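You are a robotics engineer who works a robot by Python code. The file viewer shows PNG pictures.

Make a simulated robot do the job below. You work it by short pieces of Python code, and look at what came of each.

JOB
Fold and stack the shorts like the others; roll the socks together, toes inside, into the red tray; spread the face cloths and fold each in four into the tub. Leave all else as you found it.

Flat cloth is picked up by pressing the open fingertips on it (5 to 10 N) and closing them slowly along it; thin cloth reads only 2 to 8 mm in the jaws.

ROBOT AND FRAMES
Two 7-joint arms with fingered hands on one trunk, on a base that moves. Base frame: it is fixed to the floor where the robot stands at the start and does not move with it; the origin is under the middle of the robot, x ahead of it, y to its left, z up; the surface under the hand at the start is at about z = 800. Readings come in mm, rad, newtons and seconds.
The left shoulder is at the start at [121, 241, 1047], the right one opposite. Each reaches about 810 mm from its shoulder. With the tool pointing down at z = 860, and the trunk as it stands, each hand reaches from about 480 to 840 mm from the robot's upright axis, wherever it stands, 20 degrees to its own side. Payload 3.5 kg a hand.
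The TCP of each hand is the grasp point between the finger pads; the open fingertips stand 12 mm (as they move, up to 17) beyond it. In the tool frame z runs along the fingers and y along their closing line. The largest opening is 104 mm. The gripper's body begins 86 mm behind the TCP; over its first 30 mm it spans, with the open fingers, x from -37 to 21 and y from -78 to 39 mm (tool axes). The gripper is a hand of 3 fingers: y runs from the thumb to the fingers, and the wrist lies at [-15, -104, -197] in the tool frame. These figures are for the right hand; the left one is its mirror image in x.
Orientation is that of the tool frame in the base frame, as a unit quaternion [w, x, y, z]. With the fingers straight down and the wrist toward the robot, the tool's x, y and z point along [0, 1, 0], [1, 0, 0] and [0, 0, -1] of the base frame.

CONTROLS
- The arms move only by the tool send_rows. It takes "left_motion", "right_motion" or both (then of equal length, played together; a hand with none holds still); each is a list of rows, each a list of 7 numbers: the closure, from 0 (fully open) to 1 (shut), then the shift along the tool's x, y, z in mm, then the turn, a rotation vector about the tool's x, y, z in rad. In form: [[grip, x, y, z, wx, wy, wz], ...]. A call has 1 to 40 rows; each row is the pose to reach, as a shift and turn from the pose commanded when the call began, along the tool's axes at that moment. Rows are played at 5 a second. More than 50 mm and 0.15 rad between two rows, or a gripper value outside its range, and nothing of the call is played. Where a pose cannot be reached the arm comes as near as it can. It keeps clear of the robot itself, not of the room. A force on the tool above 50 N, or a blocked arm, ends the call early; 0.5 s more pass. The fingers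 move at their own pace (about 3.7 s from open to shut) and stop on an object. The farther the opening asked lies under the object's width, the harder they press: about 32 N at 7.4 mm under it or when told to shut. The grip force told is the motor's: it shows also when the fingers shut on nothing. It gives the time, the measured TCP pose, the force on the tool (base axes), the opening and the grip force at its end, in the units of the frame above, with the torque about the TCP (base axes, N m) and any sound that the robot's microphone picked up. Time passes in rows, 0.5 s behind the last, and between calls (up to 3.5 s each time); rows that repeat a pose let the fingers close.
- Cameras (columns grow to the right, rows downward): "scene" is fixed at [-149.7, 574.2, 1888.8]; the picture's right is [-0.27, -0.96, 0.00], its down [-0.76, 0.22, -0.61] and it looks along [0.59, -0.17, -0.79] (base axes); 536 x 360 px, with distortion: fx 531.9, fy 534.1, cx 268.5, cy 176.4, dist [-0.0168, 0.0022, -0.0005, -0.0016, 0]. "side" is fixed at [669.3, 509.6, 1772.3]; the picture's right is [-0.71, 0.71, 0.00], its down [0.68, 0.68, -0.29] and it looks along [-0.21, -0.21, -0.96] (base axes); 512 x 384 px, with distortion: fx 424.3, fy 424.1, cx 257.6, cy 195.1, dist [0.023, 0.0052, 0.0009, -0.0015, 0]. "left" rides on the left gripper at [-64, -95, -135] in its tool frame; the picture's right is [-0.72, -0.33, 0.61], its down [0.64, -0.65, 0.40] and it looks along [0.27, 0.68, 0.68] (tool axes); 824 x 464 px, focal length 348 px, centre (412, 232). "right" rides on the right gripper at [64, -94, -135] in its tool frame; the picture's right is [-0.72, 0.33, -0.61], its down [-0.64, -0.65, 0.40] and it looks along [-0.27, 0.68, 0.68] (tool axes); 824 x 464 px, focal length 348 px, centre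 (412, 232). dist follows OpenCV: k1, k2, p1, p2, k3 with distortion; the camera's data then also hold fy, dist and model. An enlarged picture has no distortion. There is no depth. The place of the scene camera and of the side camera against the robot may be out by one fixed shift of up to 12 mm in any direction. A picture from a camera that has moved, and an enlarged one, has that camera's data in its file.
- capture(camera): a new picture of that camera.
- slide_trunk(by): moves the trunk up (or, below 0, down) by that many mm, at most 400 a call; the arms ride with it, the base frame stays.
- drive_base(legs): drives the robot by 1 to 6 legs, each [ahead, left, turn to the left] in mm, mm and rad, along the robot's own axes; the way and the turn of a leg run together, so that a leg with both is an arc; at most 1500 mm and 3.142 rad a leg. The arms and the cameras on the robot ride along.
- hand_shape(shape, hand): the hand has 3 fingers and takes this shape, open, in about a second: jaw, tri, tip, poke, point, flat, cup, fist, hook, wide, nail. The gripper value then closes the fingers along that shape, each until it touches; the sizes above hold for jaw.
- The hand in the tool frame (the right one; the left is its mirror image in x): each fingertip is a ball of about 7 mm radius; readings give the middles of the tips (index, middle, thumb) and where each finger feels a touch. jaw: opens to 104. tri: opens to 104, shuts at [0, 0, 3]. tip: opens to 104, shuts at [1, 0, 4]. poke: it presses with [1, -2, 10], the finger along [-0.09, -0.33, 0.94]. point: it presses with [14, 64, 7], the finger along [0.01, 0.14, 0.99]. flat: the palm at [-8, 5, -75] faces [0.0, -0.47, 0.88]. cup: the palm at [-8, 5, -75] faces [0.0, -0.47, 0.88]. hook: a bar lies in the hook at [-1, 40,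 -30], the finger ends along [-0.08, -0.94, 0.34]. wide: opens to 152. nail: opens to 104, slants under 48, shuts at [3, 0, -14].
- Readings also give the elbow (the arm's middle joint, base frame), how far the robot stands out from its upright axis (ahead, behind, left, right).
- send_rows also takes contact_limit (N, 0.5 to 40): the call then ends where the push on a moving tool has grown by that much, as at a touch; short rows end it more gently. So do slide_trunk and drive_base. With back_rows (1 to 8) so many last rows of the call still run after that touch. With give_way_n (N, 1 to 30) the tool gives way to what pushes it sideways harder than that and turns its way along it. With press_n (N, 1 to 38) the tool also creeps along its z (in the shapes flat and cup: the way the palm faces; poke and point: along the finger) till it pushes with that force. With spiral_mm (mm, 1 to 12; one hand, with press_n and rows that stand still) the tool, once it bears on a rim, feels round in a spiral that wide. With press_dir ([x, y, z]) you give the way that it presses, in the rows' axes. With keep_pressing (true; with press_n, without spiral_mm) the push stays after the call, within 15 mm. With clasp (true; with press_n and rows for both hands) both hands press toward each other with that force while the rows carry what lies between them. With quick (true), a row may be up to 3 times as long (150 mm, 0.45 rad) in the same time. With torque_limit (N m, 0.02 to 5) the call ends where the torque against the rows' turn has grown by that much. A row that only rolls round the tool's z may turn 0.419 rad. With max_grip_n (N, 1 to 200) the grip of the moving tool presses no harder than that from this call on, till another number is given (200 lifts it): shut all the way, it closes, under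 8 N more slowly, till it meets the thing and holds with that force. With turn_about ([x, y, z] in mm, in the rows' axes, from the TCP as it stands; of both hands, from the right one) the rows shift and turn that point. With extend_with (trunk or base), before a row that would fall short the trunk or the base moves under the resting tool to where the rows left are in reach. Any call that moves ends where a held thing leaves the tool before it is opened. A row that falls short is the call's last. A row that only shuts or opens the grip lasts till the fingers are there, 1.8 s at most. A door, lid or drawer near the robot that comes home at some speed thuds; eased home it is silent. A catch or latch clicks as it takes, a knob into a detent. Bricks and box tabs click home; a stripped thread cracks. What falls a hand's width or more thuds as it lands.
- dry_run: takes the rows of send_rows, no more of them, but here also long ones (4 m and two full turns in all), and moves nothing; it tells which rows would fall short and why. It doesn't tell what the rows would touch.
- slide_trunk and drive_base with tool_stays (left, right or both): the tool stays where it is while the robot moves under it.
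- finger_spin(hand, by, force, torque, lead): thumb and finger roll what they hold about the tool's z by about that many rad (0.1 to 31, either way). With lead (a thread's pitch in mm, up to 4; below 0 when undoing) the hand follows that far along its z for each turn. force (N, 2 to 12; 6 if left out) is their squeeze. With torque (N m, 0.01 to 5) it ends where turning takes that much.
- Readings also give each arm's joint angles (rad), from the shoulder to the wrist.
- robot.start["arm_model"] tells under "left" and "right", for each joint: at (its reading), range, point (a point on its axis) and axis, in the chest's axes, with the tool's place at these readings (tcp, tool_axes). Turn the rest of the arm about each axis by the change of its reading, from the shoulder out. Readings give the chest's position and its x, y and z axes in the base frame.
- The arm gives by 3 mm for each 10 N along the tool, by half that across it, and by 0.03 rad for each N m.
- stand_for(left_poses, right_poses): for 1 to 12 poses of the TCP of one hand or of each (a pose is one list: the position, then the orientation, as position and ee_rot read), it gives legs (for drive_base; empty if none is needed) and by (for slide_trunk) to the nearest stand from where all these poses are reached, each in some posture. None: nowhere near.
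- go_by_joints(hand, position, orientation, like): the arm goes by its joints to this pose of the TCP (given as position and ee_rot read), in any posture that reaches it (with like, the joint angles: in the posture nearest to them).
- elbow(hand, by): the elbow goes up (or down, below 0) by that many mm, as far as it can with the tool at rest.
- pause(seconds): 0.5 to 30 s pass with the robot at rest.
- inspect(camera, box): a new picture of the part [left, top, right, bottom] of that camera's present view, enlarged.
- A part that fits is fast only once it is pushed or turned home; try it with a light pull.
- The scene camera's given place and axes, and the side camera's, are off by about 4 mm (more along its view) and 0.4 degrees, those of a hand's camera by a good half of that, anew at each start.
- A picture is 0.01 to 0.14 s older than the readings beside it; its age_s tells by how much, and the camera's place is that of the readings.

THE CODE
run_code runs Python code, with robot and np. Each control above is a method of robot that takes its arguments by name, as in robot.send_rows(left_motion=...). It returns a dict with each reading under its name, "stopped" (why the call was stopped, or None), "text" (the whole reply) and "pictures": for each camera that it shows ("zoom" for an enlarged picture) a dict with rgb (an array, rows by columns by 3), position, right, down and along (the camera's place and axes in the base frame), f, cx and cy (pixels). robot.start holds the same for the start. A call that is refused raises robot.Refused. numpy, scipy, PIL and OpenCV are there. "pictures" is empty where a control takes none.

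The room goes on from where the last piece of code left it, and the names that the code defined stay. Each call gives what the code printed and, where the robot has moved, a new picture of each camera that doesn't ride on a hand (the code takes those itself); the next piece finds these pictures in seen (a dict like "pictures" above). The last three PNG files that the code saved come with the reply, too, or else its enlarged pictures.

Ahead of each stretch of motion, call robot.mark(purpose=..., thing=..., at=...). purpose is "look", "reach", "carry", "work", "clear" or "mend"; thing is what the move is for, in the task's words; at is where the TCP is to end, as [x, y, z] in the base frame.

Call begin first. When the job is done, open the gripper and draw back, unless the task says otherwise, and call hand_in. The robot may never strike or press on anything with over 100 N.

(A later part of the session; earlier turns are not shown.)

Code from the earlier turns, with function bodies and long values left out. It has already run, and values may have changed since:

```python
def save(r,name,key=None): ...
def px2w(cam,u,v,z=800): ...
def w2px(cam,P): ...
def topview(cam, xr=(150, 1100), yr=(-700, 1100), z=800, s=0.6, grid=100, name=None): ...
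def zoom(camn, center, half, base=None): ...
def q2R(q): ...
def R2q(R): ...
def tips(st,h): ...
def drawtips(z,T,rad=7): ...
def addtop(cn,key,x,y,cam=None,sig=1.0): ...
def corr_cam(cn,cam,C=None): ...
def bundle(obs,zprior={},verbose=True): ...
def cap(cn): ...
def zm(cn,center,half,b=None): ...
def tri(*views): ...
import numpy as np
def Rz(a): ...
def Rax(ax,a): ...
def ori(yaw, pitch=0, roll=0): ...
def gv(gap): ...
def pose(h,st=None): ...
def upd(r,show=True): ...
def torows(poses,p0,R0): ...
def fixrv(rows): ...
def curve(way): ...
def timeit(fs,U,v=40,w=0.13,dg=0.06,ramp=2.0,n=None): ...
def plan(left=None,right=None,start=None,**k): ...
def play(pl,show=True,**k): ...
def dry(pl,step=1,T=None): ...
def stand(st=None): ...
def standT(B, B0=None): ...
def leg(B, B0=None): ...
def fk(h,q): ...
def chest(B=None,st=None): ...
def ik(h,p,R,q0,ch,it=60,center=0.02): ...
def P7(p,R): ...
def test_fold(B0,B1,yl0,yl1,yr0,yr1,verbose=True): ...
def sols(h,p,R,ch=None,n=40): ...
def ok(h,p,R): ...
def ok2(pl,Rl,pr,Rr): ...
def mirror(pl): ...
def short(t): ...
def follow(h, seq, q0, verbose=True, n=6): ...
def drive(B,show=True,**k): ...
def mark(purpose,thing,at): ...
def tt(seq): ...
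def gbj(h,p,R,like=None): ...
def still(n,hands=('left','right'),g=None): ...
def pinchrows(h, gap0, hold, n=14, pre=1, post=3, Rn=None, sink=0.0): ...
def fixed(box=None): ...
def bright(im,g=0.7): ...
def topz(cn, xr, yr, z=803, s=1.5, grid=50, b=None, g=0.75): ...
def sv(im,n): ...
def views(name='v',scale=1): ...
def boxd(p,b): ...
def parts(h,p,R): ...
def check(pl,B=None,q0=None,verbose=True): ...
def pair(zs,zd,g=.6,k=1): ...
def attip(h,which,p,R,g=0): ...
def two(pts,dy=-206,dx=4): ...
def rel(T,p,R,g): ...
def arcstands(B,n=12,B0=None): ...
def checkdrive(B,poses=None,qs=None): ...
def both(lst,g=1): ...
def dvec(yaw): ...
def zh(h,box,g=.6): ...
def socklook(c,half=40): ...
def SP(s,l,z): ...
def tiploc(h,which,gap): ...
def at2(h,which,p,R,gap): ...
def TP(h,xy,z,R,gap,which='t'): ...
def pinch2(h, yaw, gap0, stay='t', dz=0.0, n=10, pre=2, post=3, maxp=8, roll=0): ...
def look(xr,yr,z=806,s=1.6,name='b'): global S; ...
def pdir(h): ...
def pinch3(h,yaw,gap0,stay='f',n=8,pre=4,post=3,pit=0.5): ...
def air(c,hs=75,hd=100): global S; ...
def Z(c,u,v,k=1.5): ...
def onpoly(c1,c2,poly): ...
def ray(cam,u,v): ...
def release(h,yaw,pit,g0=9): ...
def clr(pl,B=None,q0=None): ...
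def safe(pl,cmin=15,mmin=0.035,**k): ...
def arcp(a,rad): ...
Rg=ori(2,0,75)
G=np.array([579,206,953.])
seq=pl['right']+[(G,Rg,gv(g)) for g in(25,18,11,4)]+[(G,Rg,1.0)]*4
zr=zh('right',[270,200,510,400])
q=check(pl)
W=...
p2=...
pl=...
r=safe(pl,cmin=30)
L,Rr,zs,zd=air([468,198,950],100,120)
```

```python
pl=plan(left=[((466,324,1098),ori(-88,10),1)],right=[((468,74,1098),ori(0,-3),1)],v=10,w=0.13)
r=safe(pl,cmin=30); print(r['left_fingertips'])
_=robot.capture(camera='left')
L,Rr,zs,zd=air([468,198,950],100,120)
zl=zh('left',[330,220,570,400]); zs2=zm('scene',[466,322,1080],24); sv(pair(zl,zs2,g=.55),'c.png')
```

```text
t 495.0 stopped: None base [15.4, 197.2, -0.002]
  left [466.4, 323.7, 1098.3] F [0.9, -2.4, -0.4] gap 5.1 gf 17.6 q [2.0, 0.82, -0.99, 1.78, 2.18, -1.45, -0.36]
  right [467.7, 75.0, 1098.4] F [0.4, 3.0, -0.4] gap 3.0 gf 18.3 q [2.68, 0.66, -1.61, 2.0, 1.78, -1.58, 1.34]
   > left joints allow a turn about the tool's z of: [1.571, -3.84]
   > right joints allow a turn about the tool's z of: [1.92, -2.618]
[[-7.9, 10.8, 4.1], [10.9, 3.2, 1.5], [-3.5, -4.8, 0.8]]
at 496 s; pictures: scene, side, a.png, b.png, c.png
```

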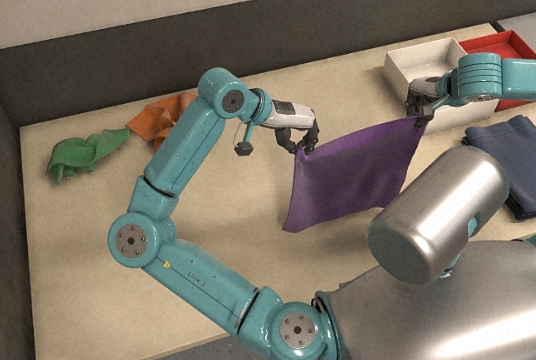

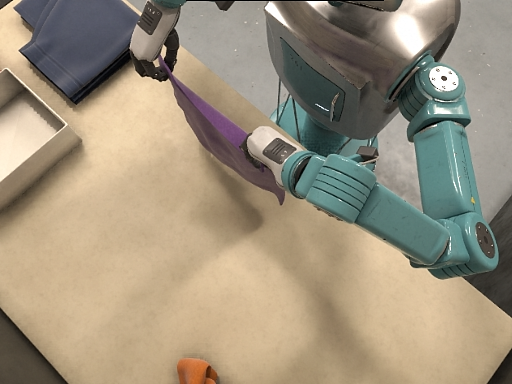

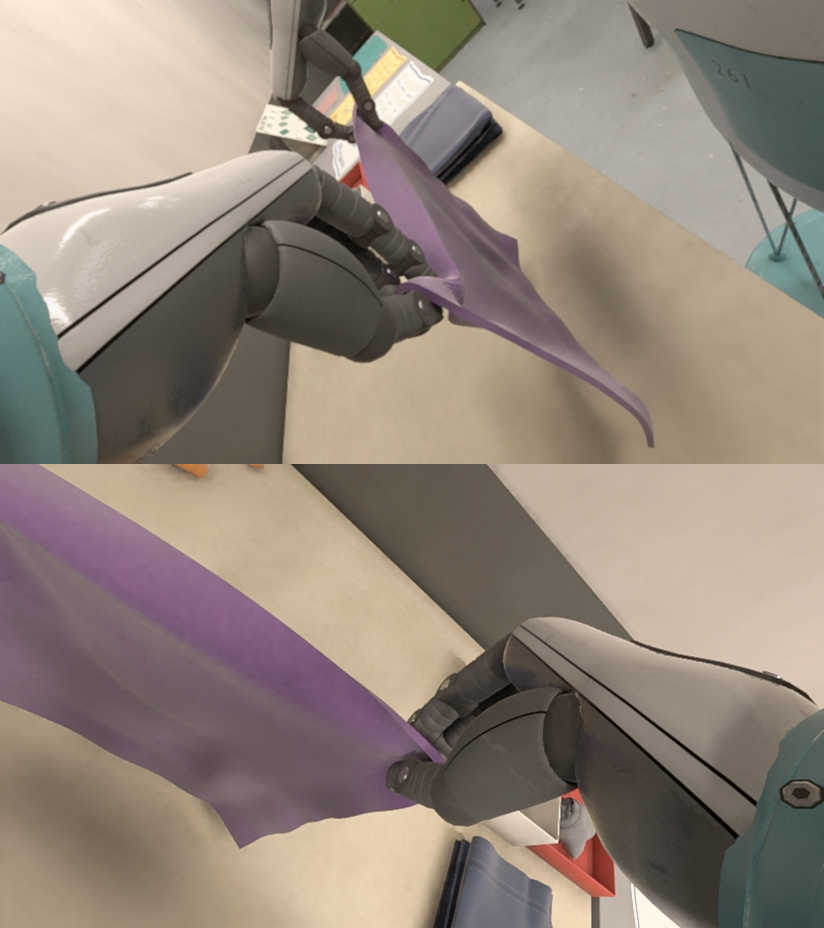

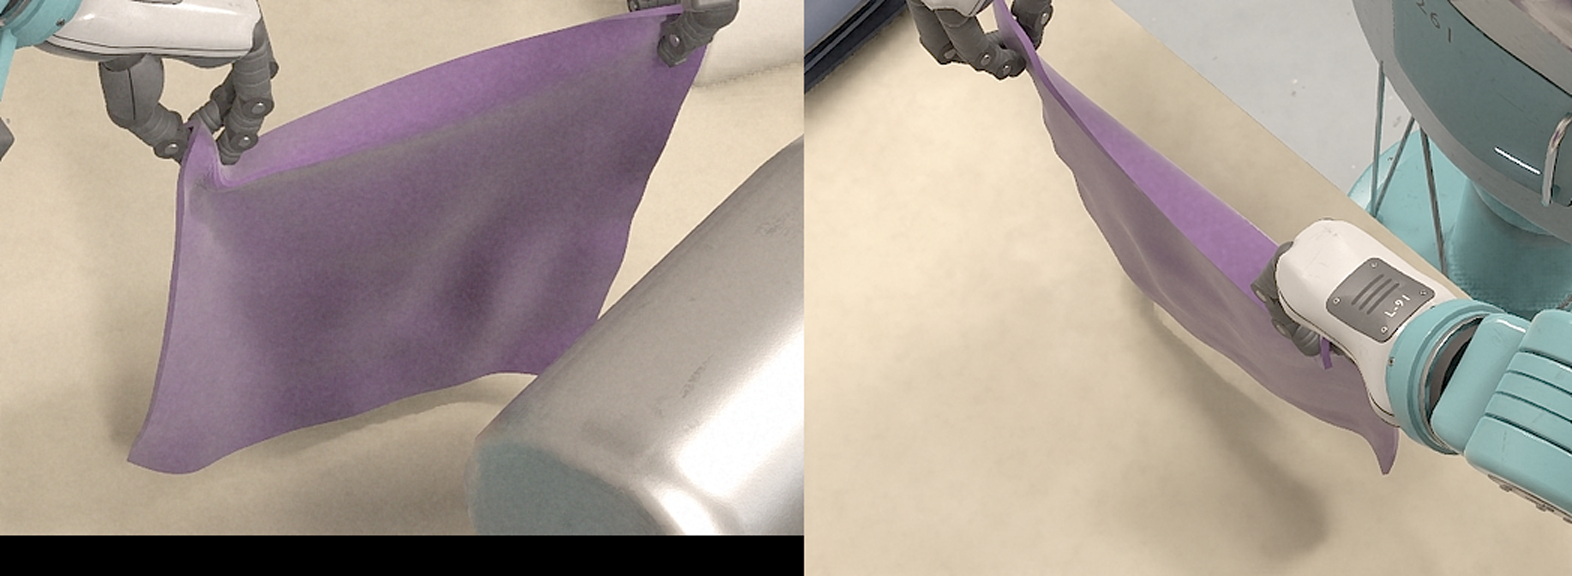

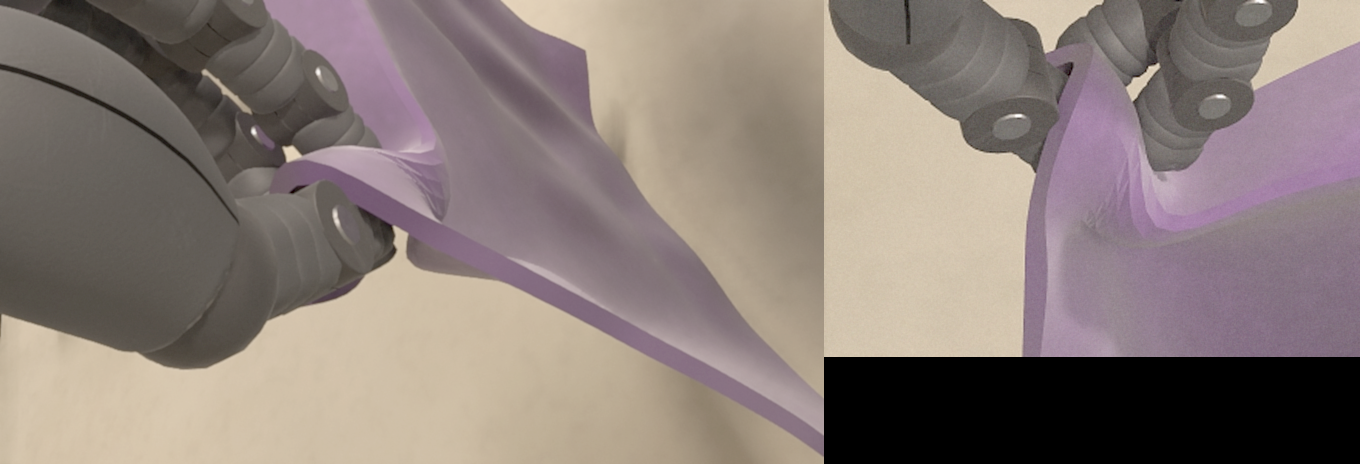

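```python
Cl,e=tri((L,653,446),Z(zs,128,461),Z(zd,1387,473)); Cr,e2=tri((Rr,240,384),(L,517,239)); print(Cl,e,Cr,e2)
zt=1098-(min(Cl[2],Cr[2])-802); print('touch z',zt)
mark('work','purple face cloth',[726,320,828])
W=[(470,zt+3,-5,-88,0),(528,zt-20,-9,-84,0),(600,zt-85,-13,-76,0),(672,893,-15,-66,0),(726,829,-16,-60,0)]
pl=plan(left=[((x-1,319,z+1),ori(yw,8),1) for x,z,p,yw,_ in W],right=[((x,76,z),ori(0,p),1) for x,z,p,_,_ in W],v=[11,13,18,18,14])
check(pl); print(clr(pl)['left'][1:],clr(pl)['right'][1:])
```

```text
[443.8 362.1 860.7] [1.0, 0.4, 0.8] [442.7  74.8 828.9] [0.4, 0.4]
touch z 1071.1
left clearance (84, 'palm', 'table', 26) joint margin (np.float64(0.56), 6, 0) ikerr 0 q_end [ 1.64  0.44 -1.24  0.95  1.75 -1.   -0.71]
right clearance (86, 'palm', 'table', 26) joint margin (np.float64(0.29), 1, 0) ikerr 0 q_end [ 1.94  0.17 -1.84  0.77  1.6  -1.16  0.63]
(np.float64(0.5606720765694175), np.float64(3.26540580689313e-13)) (np.float64(0.2870579047406854), np.float64(3.378968107265283e-13))
at 496 s; pictures: none, as the robot has not moved
```

```python
WL=[(470,1046,-90),(528,1023,-88),(596,960,-84),(660,880,-80),(700,829,-76)]
WR=[(470,1074,-5),(528,1051,-9),(602,985,-13),(674,893,-15),(726,829,-16)]
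pl=plan(left=[((x,318,z),ori(yw,8),1) for x,z,yw in WL],right=[((x,77,z),ori(0,p),1) for x,z,p in WR],v=[11,13,18,18,14])
r=safe(pl,cmin=30); print(r['left_fingertips'],r['right_fingertips'])
L,Rr=views('a'); look((380,800),(0,420),z=803,s=1.85)
```

```text
t 502.3 stopped: None base [15.4, 197.2, -0.002]
  left [698.3, 318.6, 828.9] F [0.4, -0.4, 0.9] gap 5.1 gf 17.9 q [1.63, 0.41, -1.19, 0.85, 1.88, -1.2, -1.03]
  right [724.7, 75.1, 827.6] F [-0.4, 1.0, 0.6] gap 3.0 gf 17.7 q [1.92, 0.18, -1.8, 0.78, 1.56, -1.18, 0.64]
   > left joints allow a turn about the tool's z of: [0.175, -2.793]
   > right joints allow a turn about the tool's z of: [0.524, -0.698]
[[-7.9, 8.9, 2.9], [11.4, 5.2, 1.4], [-3.5, -4.8, 0.8]] [[4.2, 8.9, 4.3], [-10.4, 5.3, 2.9], [0.4, -5.6, 2.6]]
at 502 s; pictures: scene, side, a.png, b.png
```

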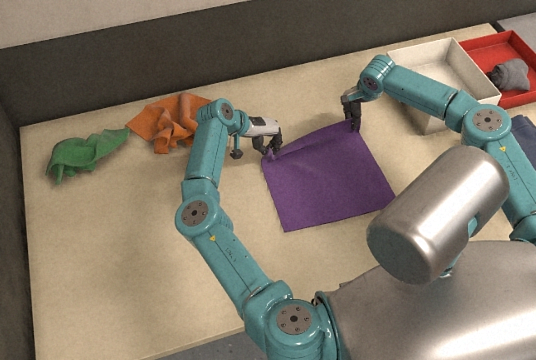

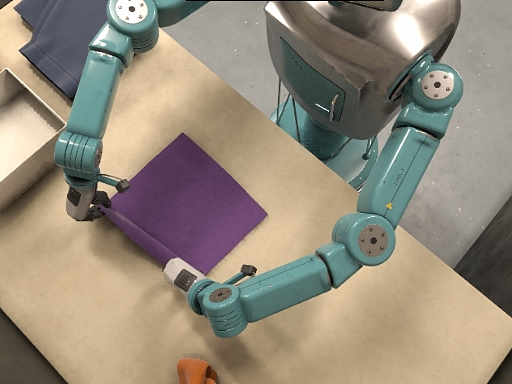

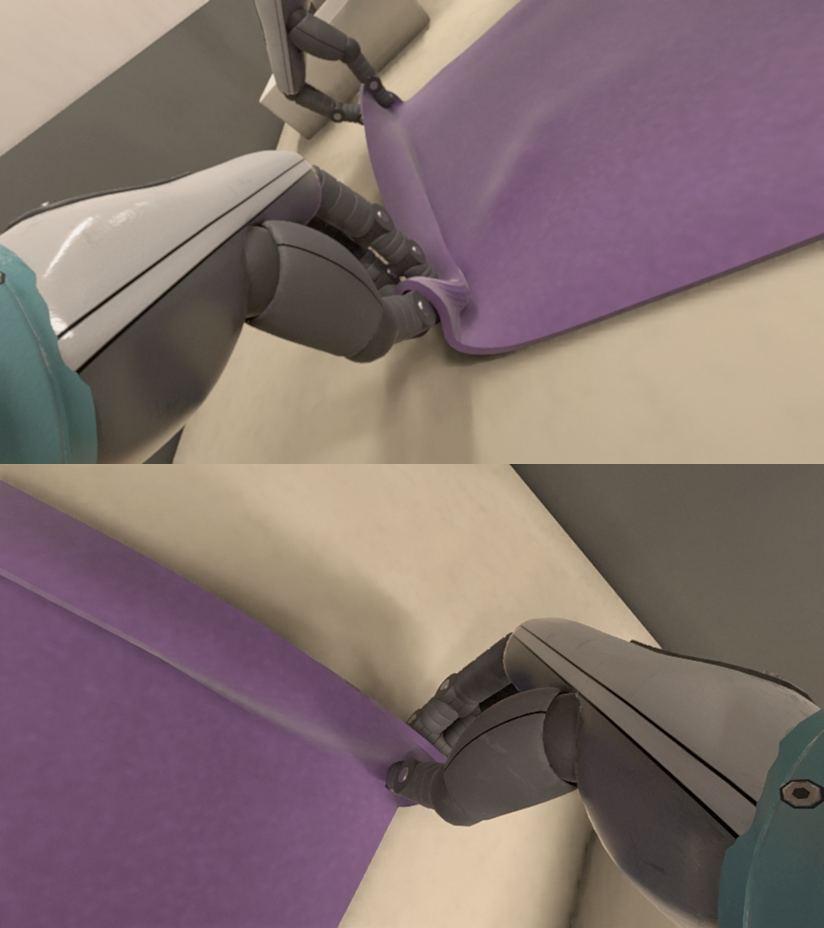

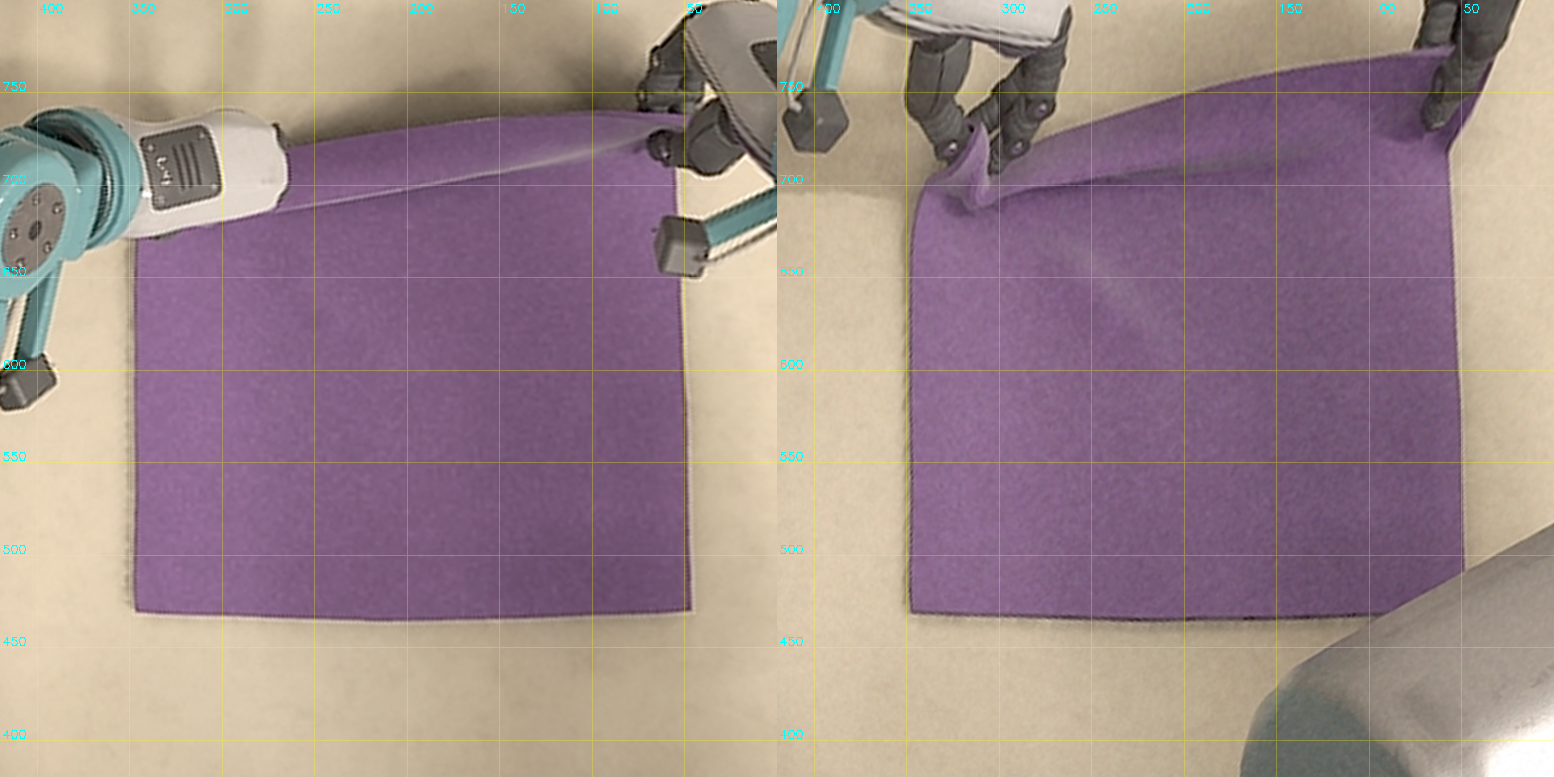

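```python
mark('work','purple face cloth',[530,318,830])
WL=[(684,862,-82),(622,896,-100),(562,872,-116),(531,831,-124)]
WR=[(704,868,-10),(620,912,2),(545,882,12),(506,830,18)]
pl=plan(left=[((x,318,z),ori(yw,8),1) for x,z,yw in WL],right=[((x,76,z),ori(0,p),1) for x,z,p in WR],v=[14,18,16,11])
check(pl); print([round(np.linalg.norm(a[0]-b[0])) for a,b in zip(pl['left'],pl['right'])])
r=safe(pl,cmin=30); print(r['left_fingertips'],r['right_fingertips'])
L,Rr=views('a'); look((400,700),(0,420),z=806,s=1.85)
```

```text
left clearance (85, 'palm', 'table', 22) joint margin (np.float64(0.41), 6, 21) ikerr 0 q_end [ 1.54  0.57 -1.18  1.36  2.04 -1.59 -1.38]
right clearance (78, 'palm', 'table', 22) joint margin (np.float64(0.05), 4, 21) ikerr 0 q_end [ 2.07  0.6  -2.08  2.46  0.47 -1.57  2.04]
[245, 244, 243, 243, 243, 243, 242, 242, 243, 243, 243, 243, 243, 243, 243, 243, 243, 243, 243, 243, 243, 243, 243]
t 507.3 stopped: None base [15.4, 197.2, -0.002]
  left [531.2, 317.1, 830.5] F [0.8, -2.9, 0.7] gap 4.8 gf 18.4 q [1.54, 0.58, -1.19, 1.36, 2.05, -1.58, -1.39]
  right [505.8, 76.8, 831.7] F [0.6, 3.9, -0.1] gap 2.8 gf 17.7 q [2.11, 0.58, -2.12, 2.46, 0.49, -1.54, 2.07]
   > left joints allow a turn about the tool's z of: [1.745, -4.014]
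   > right joints allow a turn about the tool's z of: [1.047, -1.222]
[[-7.7, 11.0, 4.4], [11.4, 4.5, 1.4], [-3.2, -3.8, 0.9]] [[4.2, 8.9, 4.3], [-10.4, 5.3, 2.9], [0.0, -5.0, 1.8]]
at 507 s; pictures: scene, side, a.png, b.png
```

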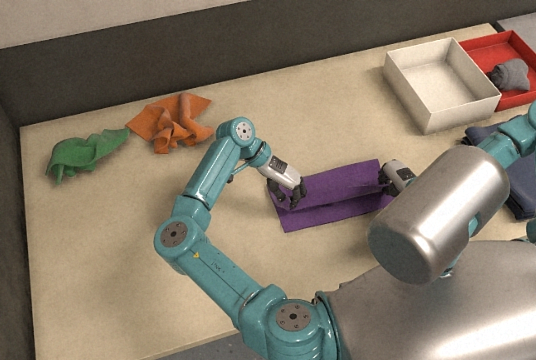

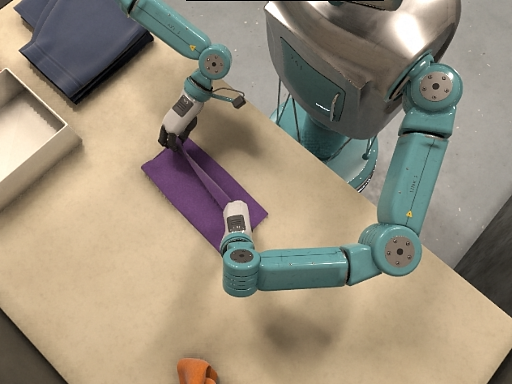

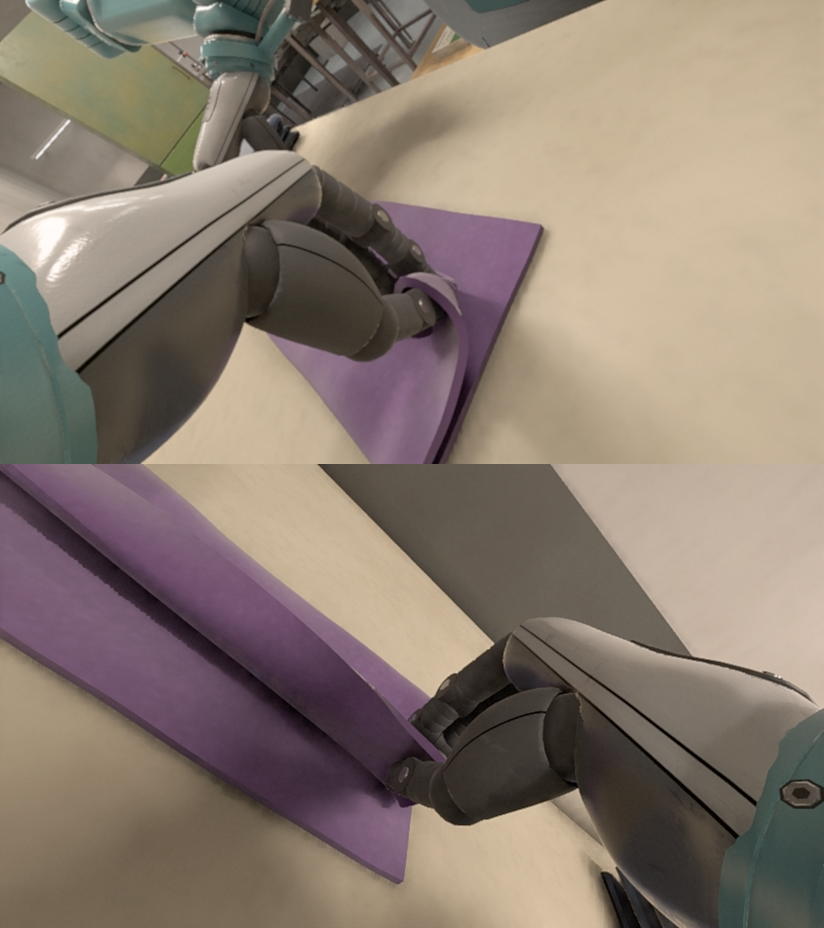

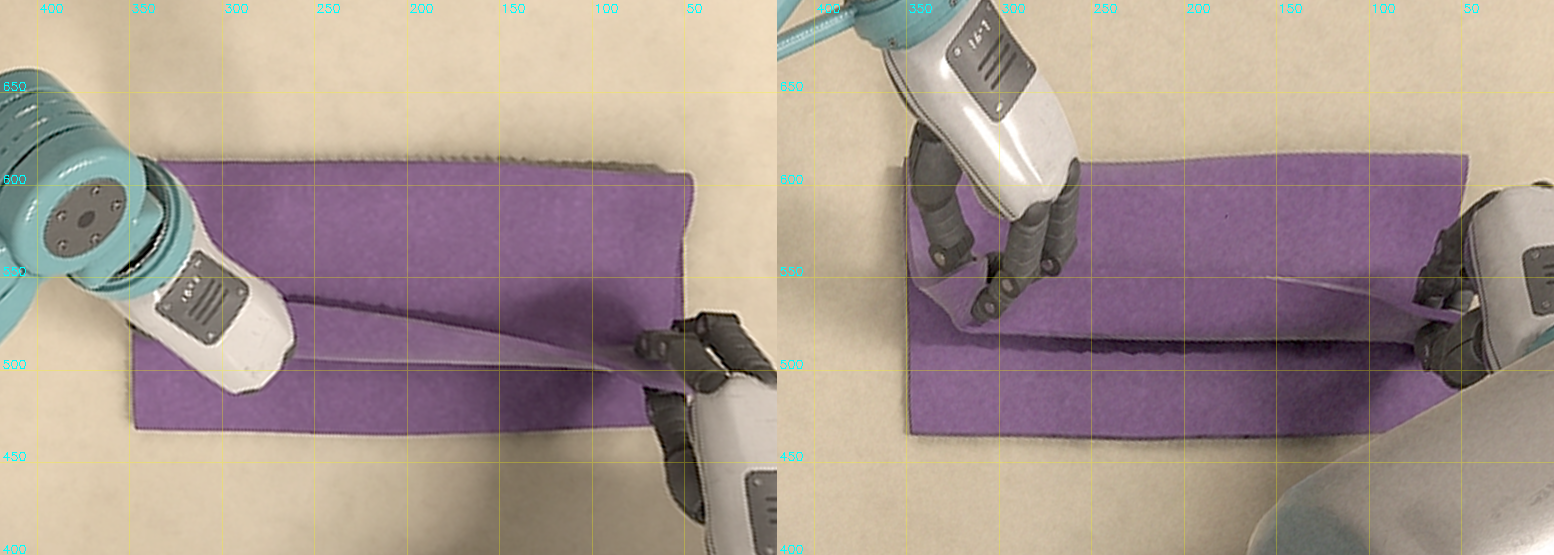

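```python
for yw_,rl in[(-165,0),(-165,30),(-165,-30),(-150,35),(-150,-35)]:
    R_=ori(yw_,-5,rl); print(yw_,rl,R_[:,2].round(2),end=' ')
    check(plan(left=[((524,316,832),R_,1)],v=10,w=0.12))
```

```text
-165 0 [ 0.08  0.02 -1.  ] left clearance (85, 'palm', 'table', 0) joint margin (np.float64(0.11), 6, 7) ikerr 0 q_end [ 1.67  0.38 -1.31  1.32  1.9  -1.9  -1.85]
-165 30 [ 0.2  -0.46 -0.86] left clearance (81, 'palm', 'table', 9) joint margin (np.float64(0.36), 6, 7) ikerr 0 q_end [ 1.47  0.64 -1.1   1.54  1.98 -1.65 -2.17]
-165 -30 [-0.06  0.5  -0.86] left clearance (73, 'palm', 'table', 9) joint margin (np.float64(0.03), 6, 5) ikerr 0 q_end [ 1.94 -0.01 -2.    0.87  2.24 -1.98 -1.85]
-150 35 [ 0.35 -0.46 -0.82] left clearance (77, 'palm', 'table', 8) joint margin (np.float64(0.43), 6, 0) ikerr 0 q_end [ 1.38  0.78 -1.05  1.72  1.96 -1.4  -2.01]
-150 -35 [-0.22  0.53 -0.82] left clearance (68, 'palm', 'table', 8) joint margin (np.float64(0.03), 6, 5) ikerr 0 q_end [ 1.95 -0.09 -2.27  0.65  2.54 -1.98 -1.76]
at 507 s; pictures: none, as the robot has not moved
```

```python
pl=plan(left=[((519,315,833),ori(-168,-8,32),1)],right=[((503,79,829),ori(0,17),1)],v=10,w=0.12)
r=safe(pl,cmin=30); print(r['left_fingertips'],r['right_fingertips'])
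L,Rr=views('a'); look((400,700),(0,420),z=806,s=1.85)
```

```text
t 509.9 stopped: None base [15.4, 197.2, -0.002]
  left [519.4, 316.1, 832.8] F [-0.1, 0.3, -1.1] gap 4.4 gf 17.9 q [1.46, 0.66, -1.09, 1.59, 1.96, -1.65, -2.22]
  right [503.4, 78.2, 828.5] F [0.8, 1.0, -0.3] gap 2.8 gf 17.7 q [2.1, 0.57, -2.11, 2.46, 0.51, -1.56, 2.08]
   > left joints allow a turn about the tool's z of: [1.222, -1.745]
   > right joints allow a turn about the tool's z of: [1.047, -1.222]
[[-6.0, 9.8, 4.4], [11.4, 4.5, 1.4], [-1.7, -3.6, 0.7]] [[4.2, 8.9, 4.3], [-10.4, 5.3, 2.9], [0.0, -5.0, 1.8]]
at 510 s; pictures: scene, side, a.png, b.png
```

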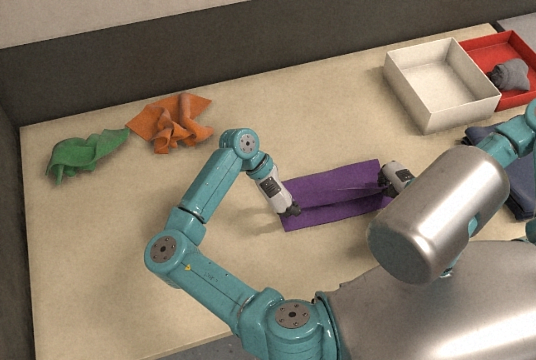

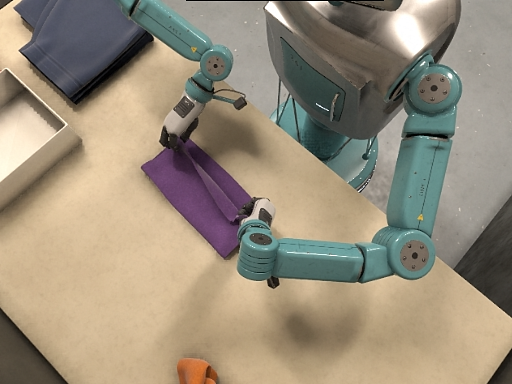

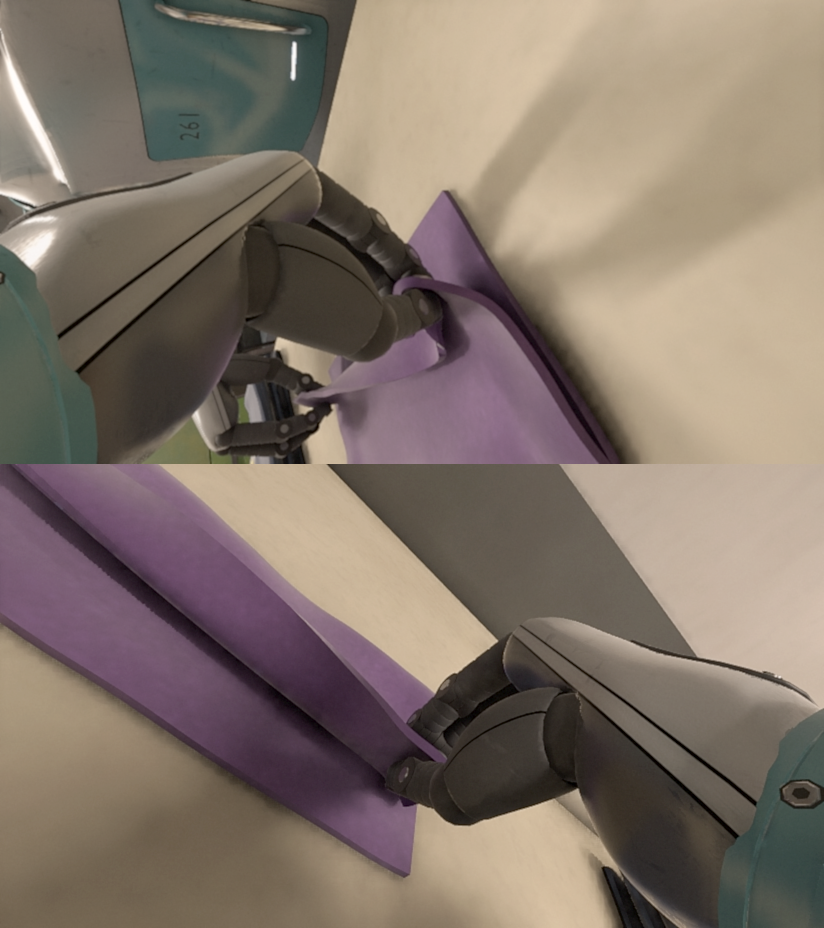

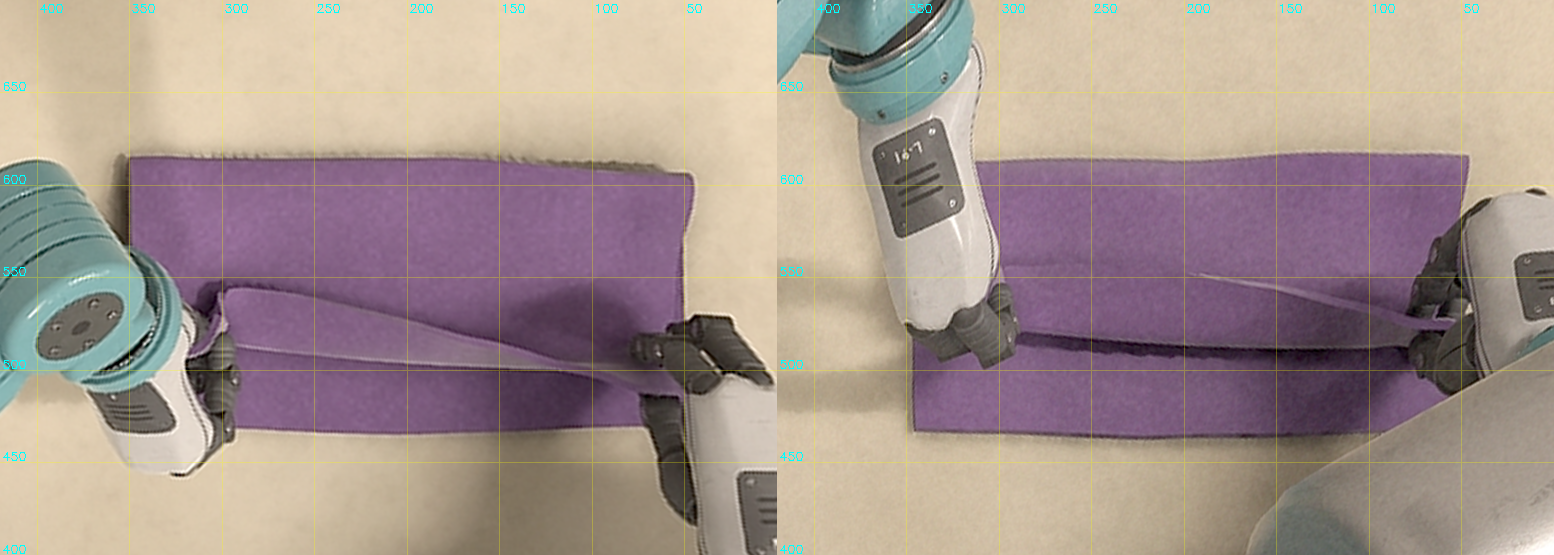

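```python
mark('clear','purple face cloth',[470,310,850])
pL,RL=pose('left'); tL=pL+RL@tiploc('left','t',5); pR,RR=pose('right'); fR=pR+RR@tiploc('right','f',4)
sL=[at2('left','t',tL+np.array(o),RL,g) for g,o in[(13,(0,0,0)),(21,(0,0,0)),(29,(-2,-2,-2)),(34,(-9,-5,-5)),(36,(-19,-8,-7)),(36,(-30,-9,-7)),(36,(-41,-9,-5)),(36,(-50,-8,4)),(36,(-54,-4,20))]]
sR=[at2('right','f',fR+np.array(o),ori(0,pt),g) for g,o,pt in[(12,(0,0,0),14),(20,(0,0,0),10),(27,(-1,0,-1),6),(30,(-5,0,-3),3),(30,(-12,0,-4),0),(30,(-20,0,-4),-3),(30,(-27,0,-2),-5),(30,(-30,0,6),-6),(30,(-30,0,22),-6)]]
r=safe({'left':sL,'right':sR},cmin=30)
L,Rr=views('a'); look((400,700),(0,420),z=806,s=1.85)
```

```text
t 512.4 stopped: None base [15.4, 197.2, -0.002]
  left [450.4, 309.3, 850.3] F [0.4, 1.2, -1.2] gap 35.6 gf 0.1 q [1.41, 0.78, -1.04, 1.93, 2.0, -1.56, -2.02]
  right [461.5, 77.9, 855.8] F [0.2, -0.6, 0.5] gap 29.4 gf 0.0 q [2.25, 0.65, -1.93, 2.38, 1.16, -1.35, 1.79]
   > left joints allow a turn about the tool's z of: [1.745, -1.745]
   > right joints allow a turn about the tool's z of: [2.094, -4.363]
at 512 s; pictures: scene, side, a.png, b.png
```

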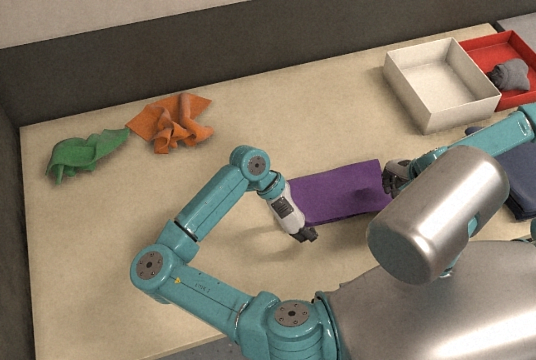

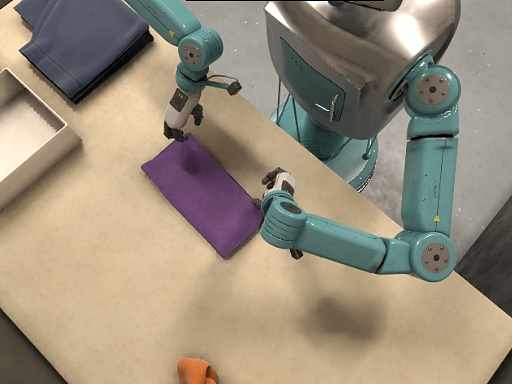

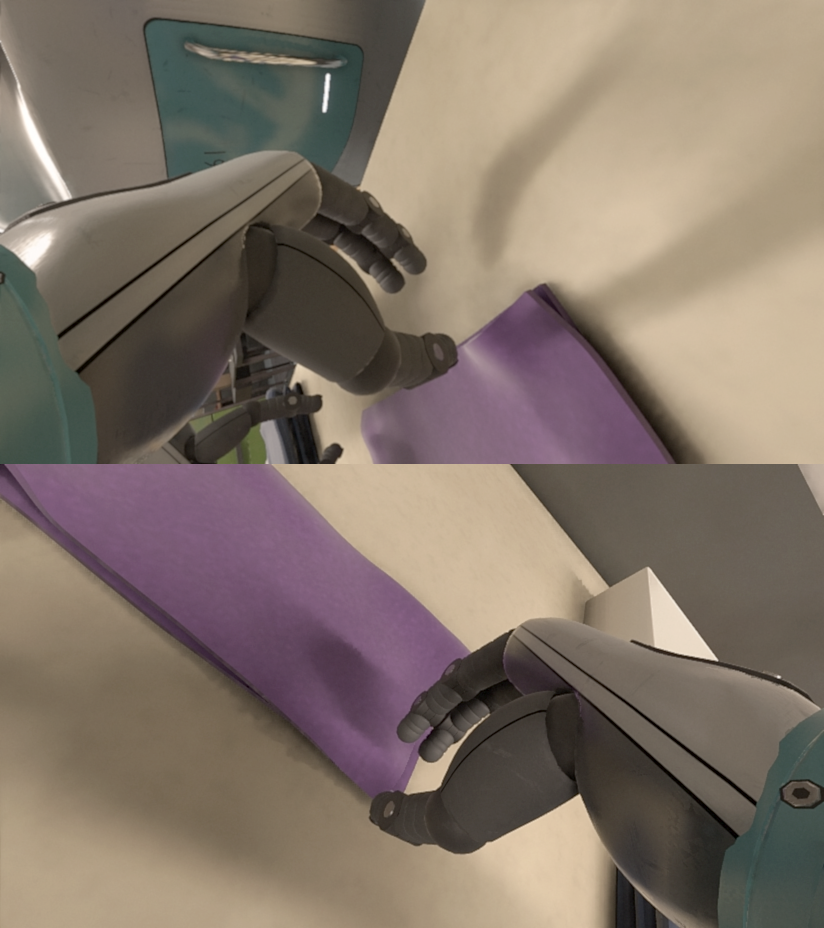

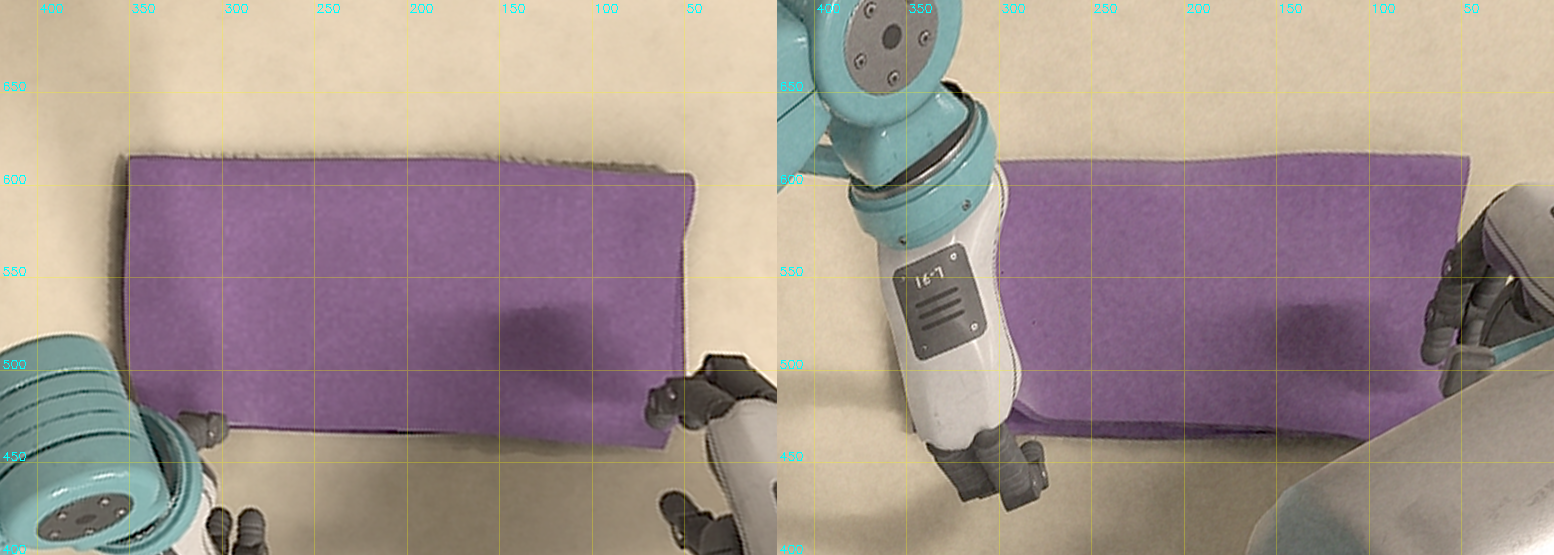

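```python
mark('reach','purple face cloth',[542,332,815])
fp=np.array([542,308,0.])
pl=plan(left=[((490,325,872),ori(-135,0,14),gv(38)),TP('left',fp,846,ori(-92,4),38,'f'),TP('left',fp,818,ori(-90,4.5),38,'f')],
        right=[((470,30,880),ori(15,0),gv(40)),((490,-30,905),ori(30,2),gv(60)),((495,-45,910),ori(32,2),gv(68))],v=[20,18,10],w=0.13)
r=safe(pl,cmin=25); print(tips(r,'left').round(1))
L,Rr=views('a'); look((400,700),(0,420),z=806,s=1.85)
```

```text
t 516.3 stopped: None base [15.4, 197.2, -0.002]
  left [540.0, 334.1, 819.3] F [0.4, 0.9, 0.3] gap 37.5 gf 0.0 q [1.49, 0.82, -1.2, 1.71, 1.84, -1.17, -0.82]
  right [495.0, -45.3, 909.8] F [0.7, 0.3, -0.2] gap 66.9 gf 0.1 q [2.39, 1.31, -1.96, 2.29, 1.46, -0.96, 0.49]
   > left joints allow a turn about the tool's z of: [2.443, -3.316]
   > right joints allow a turn about the tool's z of: [2.793, -3.491]
[[534.2 307.9 817.2]
 [551.1 308.4 817. ]
 [540.1 361.1 814.5]]
at 516 s; pictures: scene, side, a.png, b.png
```

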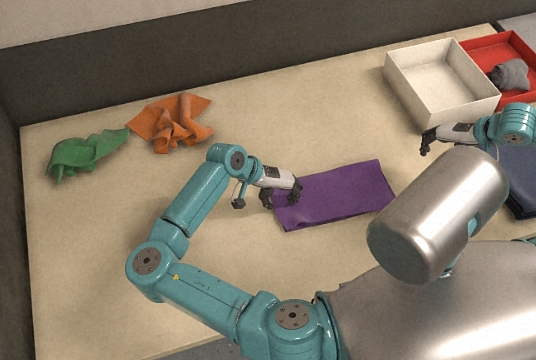

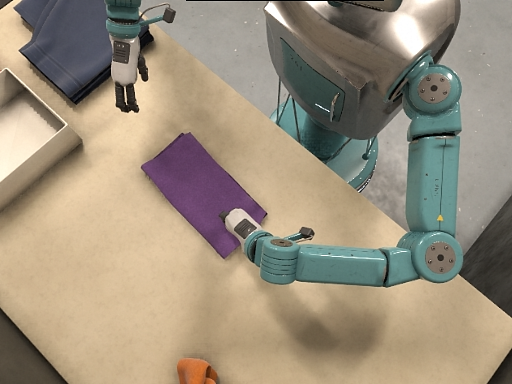

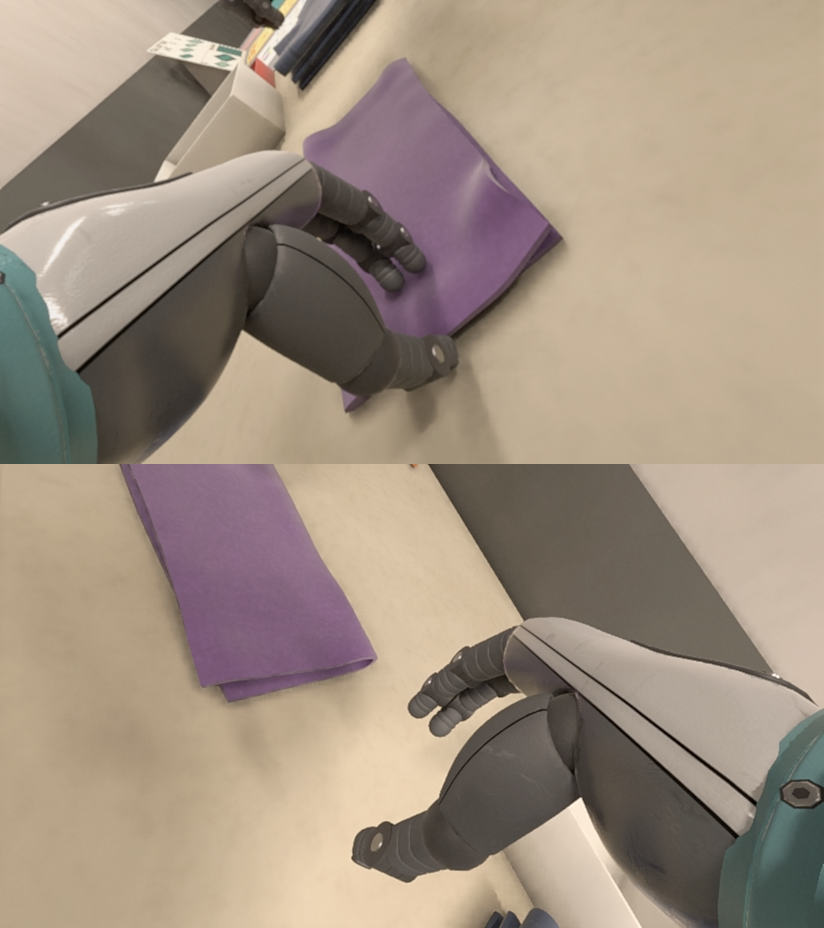

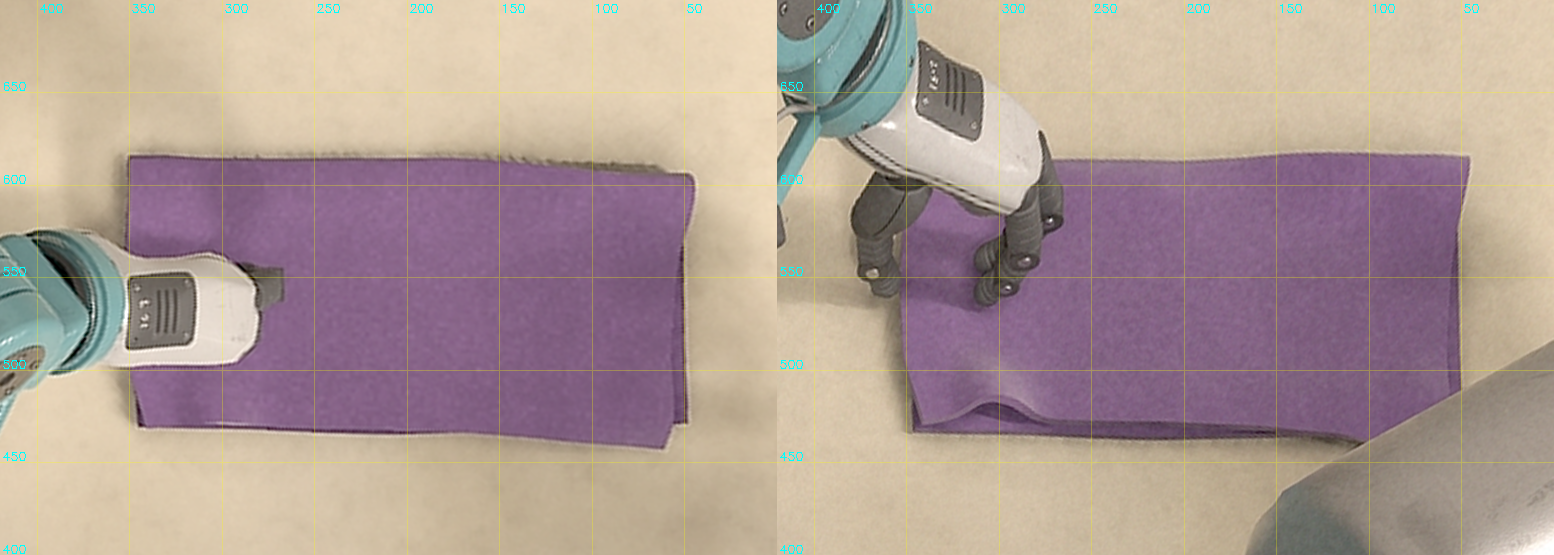

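```python
seq=pinch2('left',-90,38,'f',dz=3.3,n=9,pre=5,post=3,maxp=13)
r=play({'left':seq},press_n=6,press_dir=pdir('left'),max_grip_n=18); print(tips(r,'left').round(1),r['left_fingertips'])
zl=zh('left',[304,170,584,400]); zs=zm('scene',[542,320,815],30)
if r['left_finger_gap']>6:
    mark('work','purple face cloth',[538,85,832])
    p0,_=pose('left')
    r=safe(plan(left=[(p0+[0,-4,14],ori(-90,11),1),((541,280,862),ori(-90,6),1)],v=11)); print(r['left_fingertips'])
    zl2=zh('left',[304,140,624,420]); zs2=zm('scene',[542,290,840],36); Rr=cap('right')
    sv(np.vstack([pair(zl,zs,g=.55),pair(zl2,zs2,g=.55)]),'a.png')
```

```text
t 520.2 stopped: None base [15.4, 197.2, -0.002]
  left [539.4, 317.5, 815.2] F [-0.8, 2.7, 6.7] gap 8.3 gf 18.2 q [1.4, 0.82, -1.15, 1.69, 1.92, -1.09, -0.9]
  right [494.6, -45.1, 910.0] F [0.9, 0.5, -0.2] gap 66.9 gf 0.1 q [2.39, 1.31, -1.96, 2.29, 1.46, -0.96, 0.49]
   > left joints allow a turn about the tool's z of: [2.443, -3.316]
[[534.4 305.6 813.3]
 [550.1 307.5 814.4]
 [537.7 321.2 813.5]] [[-5.1, 11.2, 4.4], [10.6, 9.7, 2.9], [-1.7, -4.0, 0.9]]
t 522.1 stopped: None base [15.4, 197.2, -0.002]
  left [541.2, 279.7, 859.1] F [0.5, 1.4, -0.3] gap 6.9 gf 18.3 q [1.56, 0.69, -1.18, 1.7, 1.82, -1.19, -0.66]
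  right [495.0, -45.2, 909.8] F [0.8, 0.4, -0.2] gap 66.9 gf 0.0 q [2.39, 1.31, -1.96, 2.29, 1.46, -0.96, 0.49]
   > left joints allow a turn about the tool's z of: [2.443, -3.316]
[[-6.1, 9.9, 3.8], [11.0, 8.5, 3.3], [-1.9, -5.0, 1.5]]
at 522 s; pictures: scene, side, a.png
```

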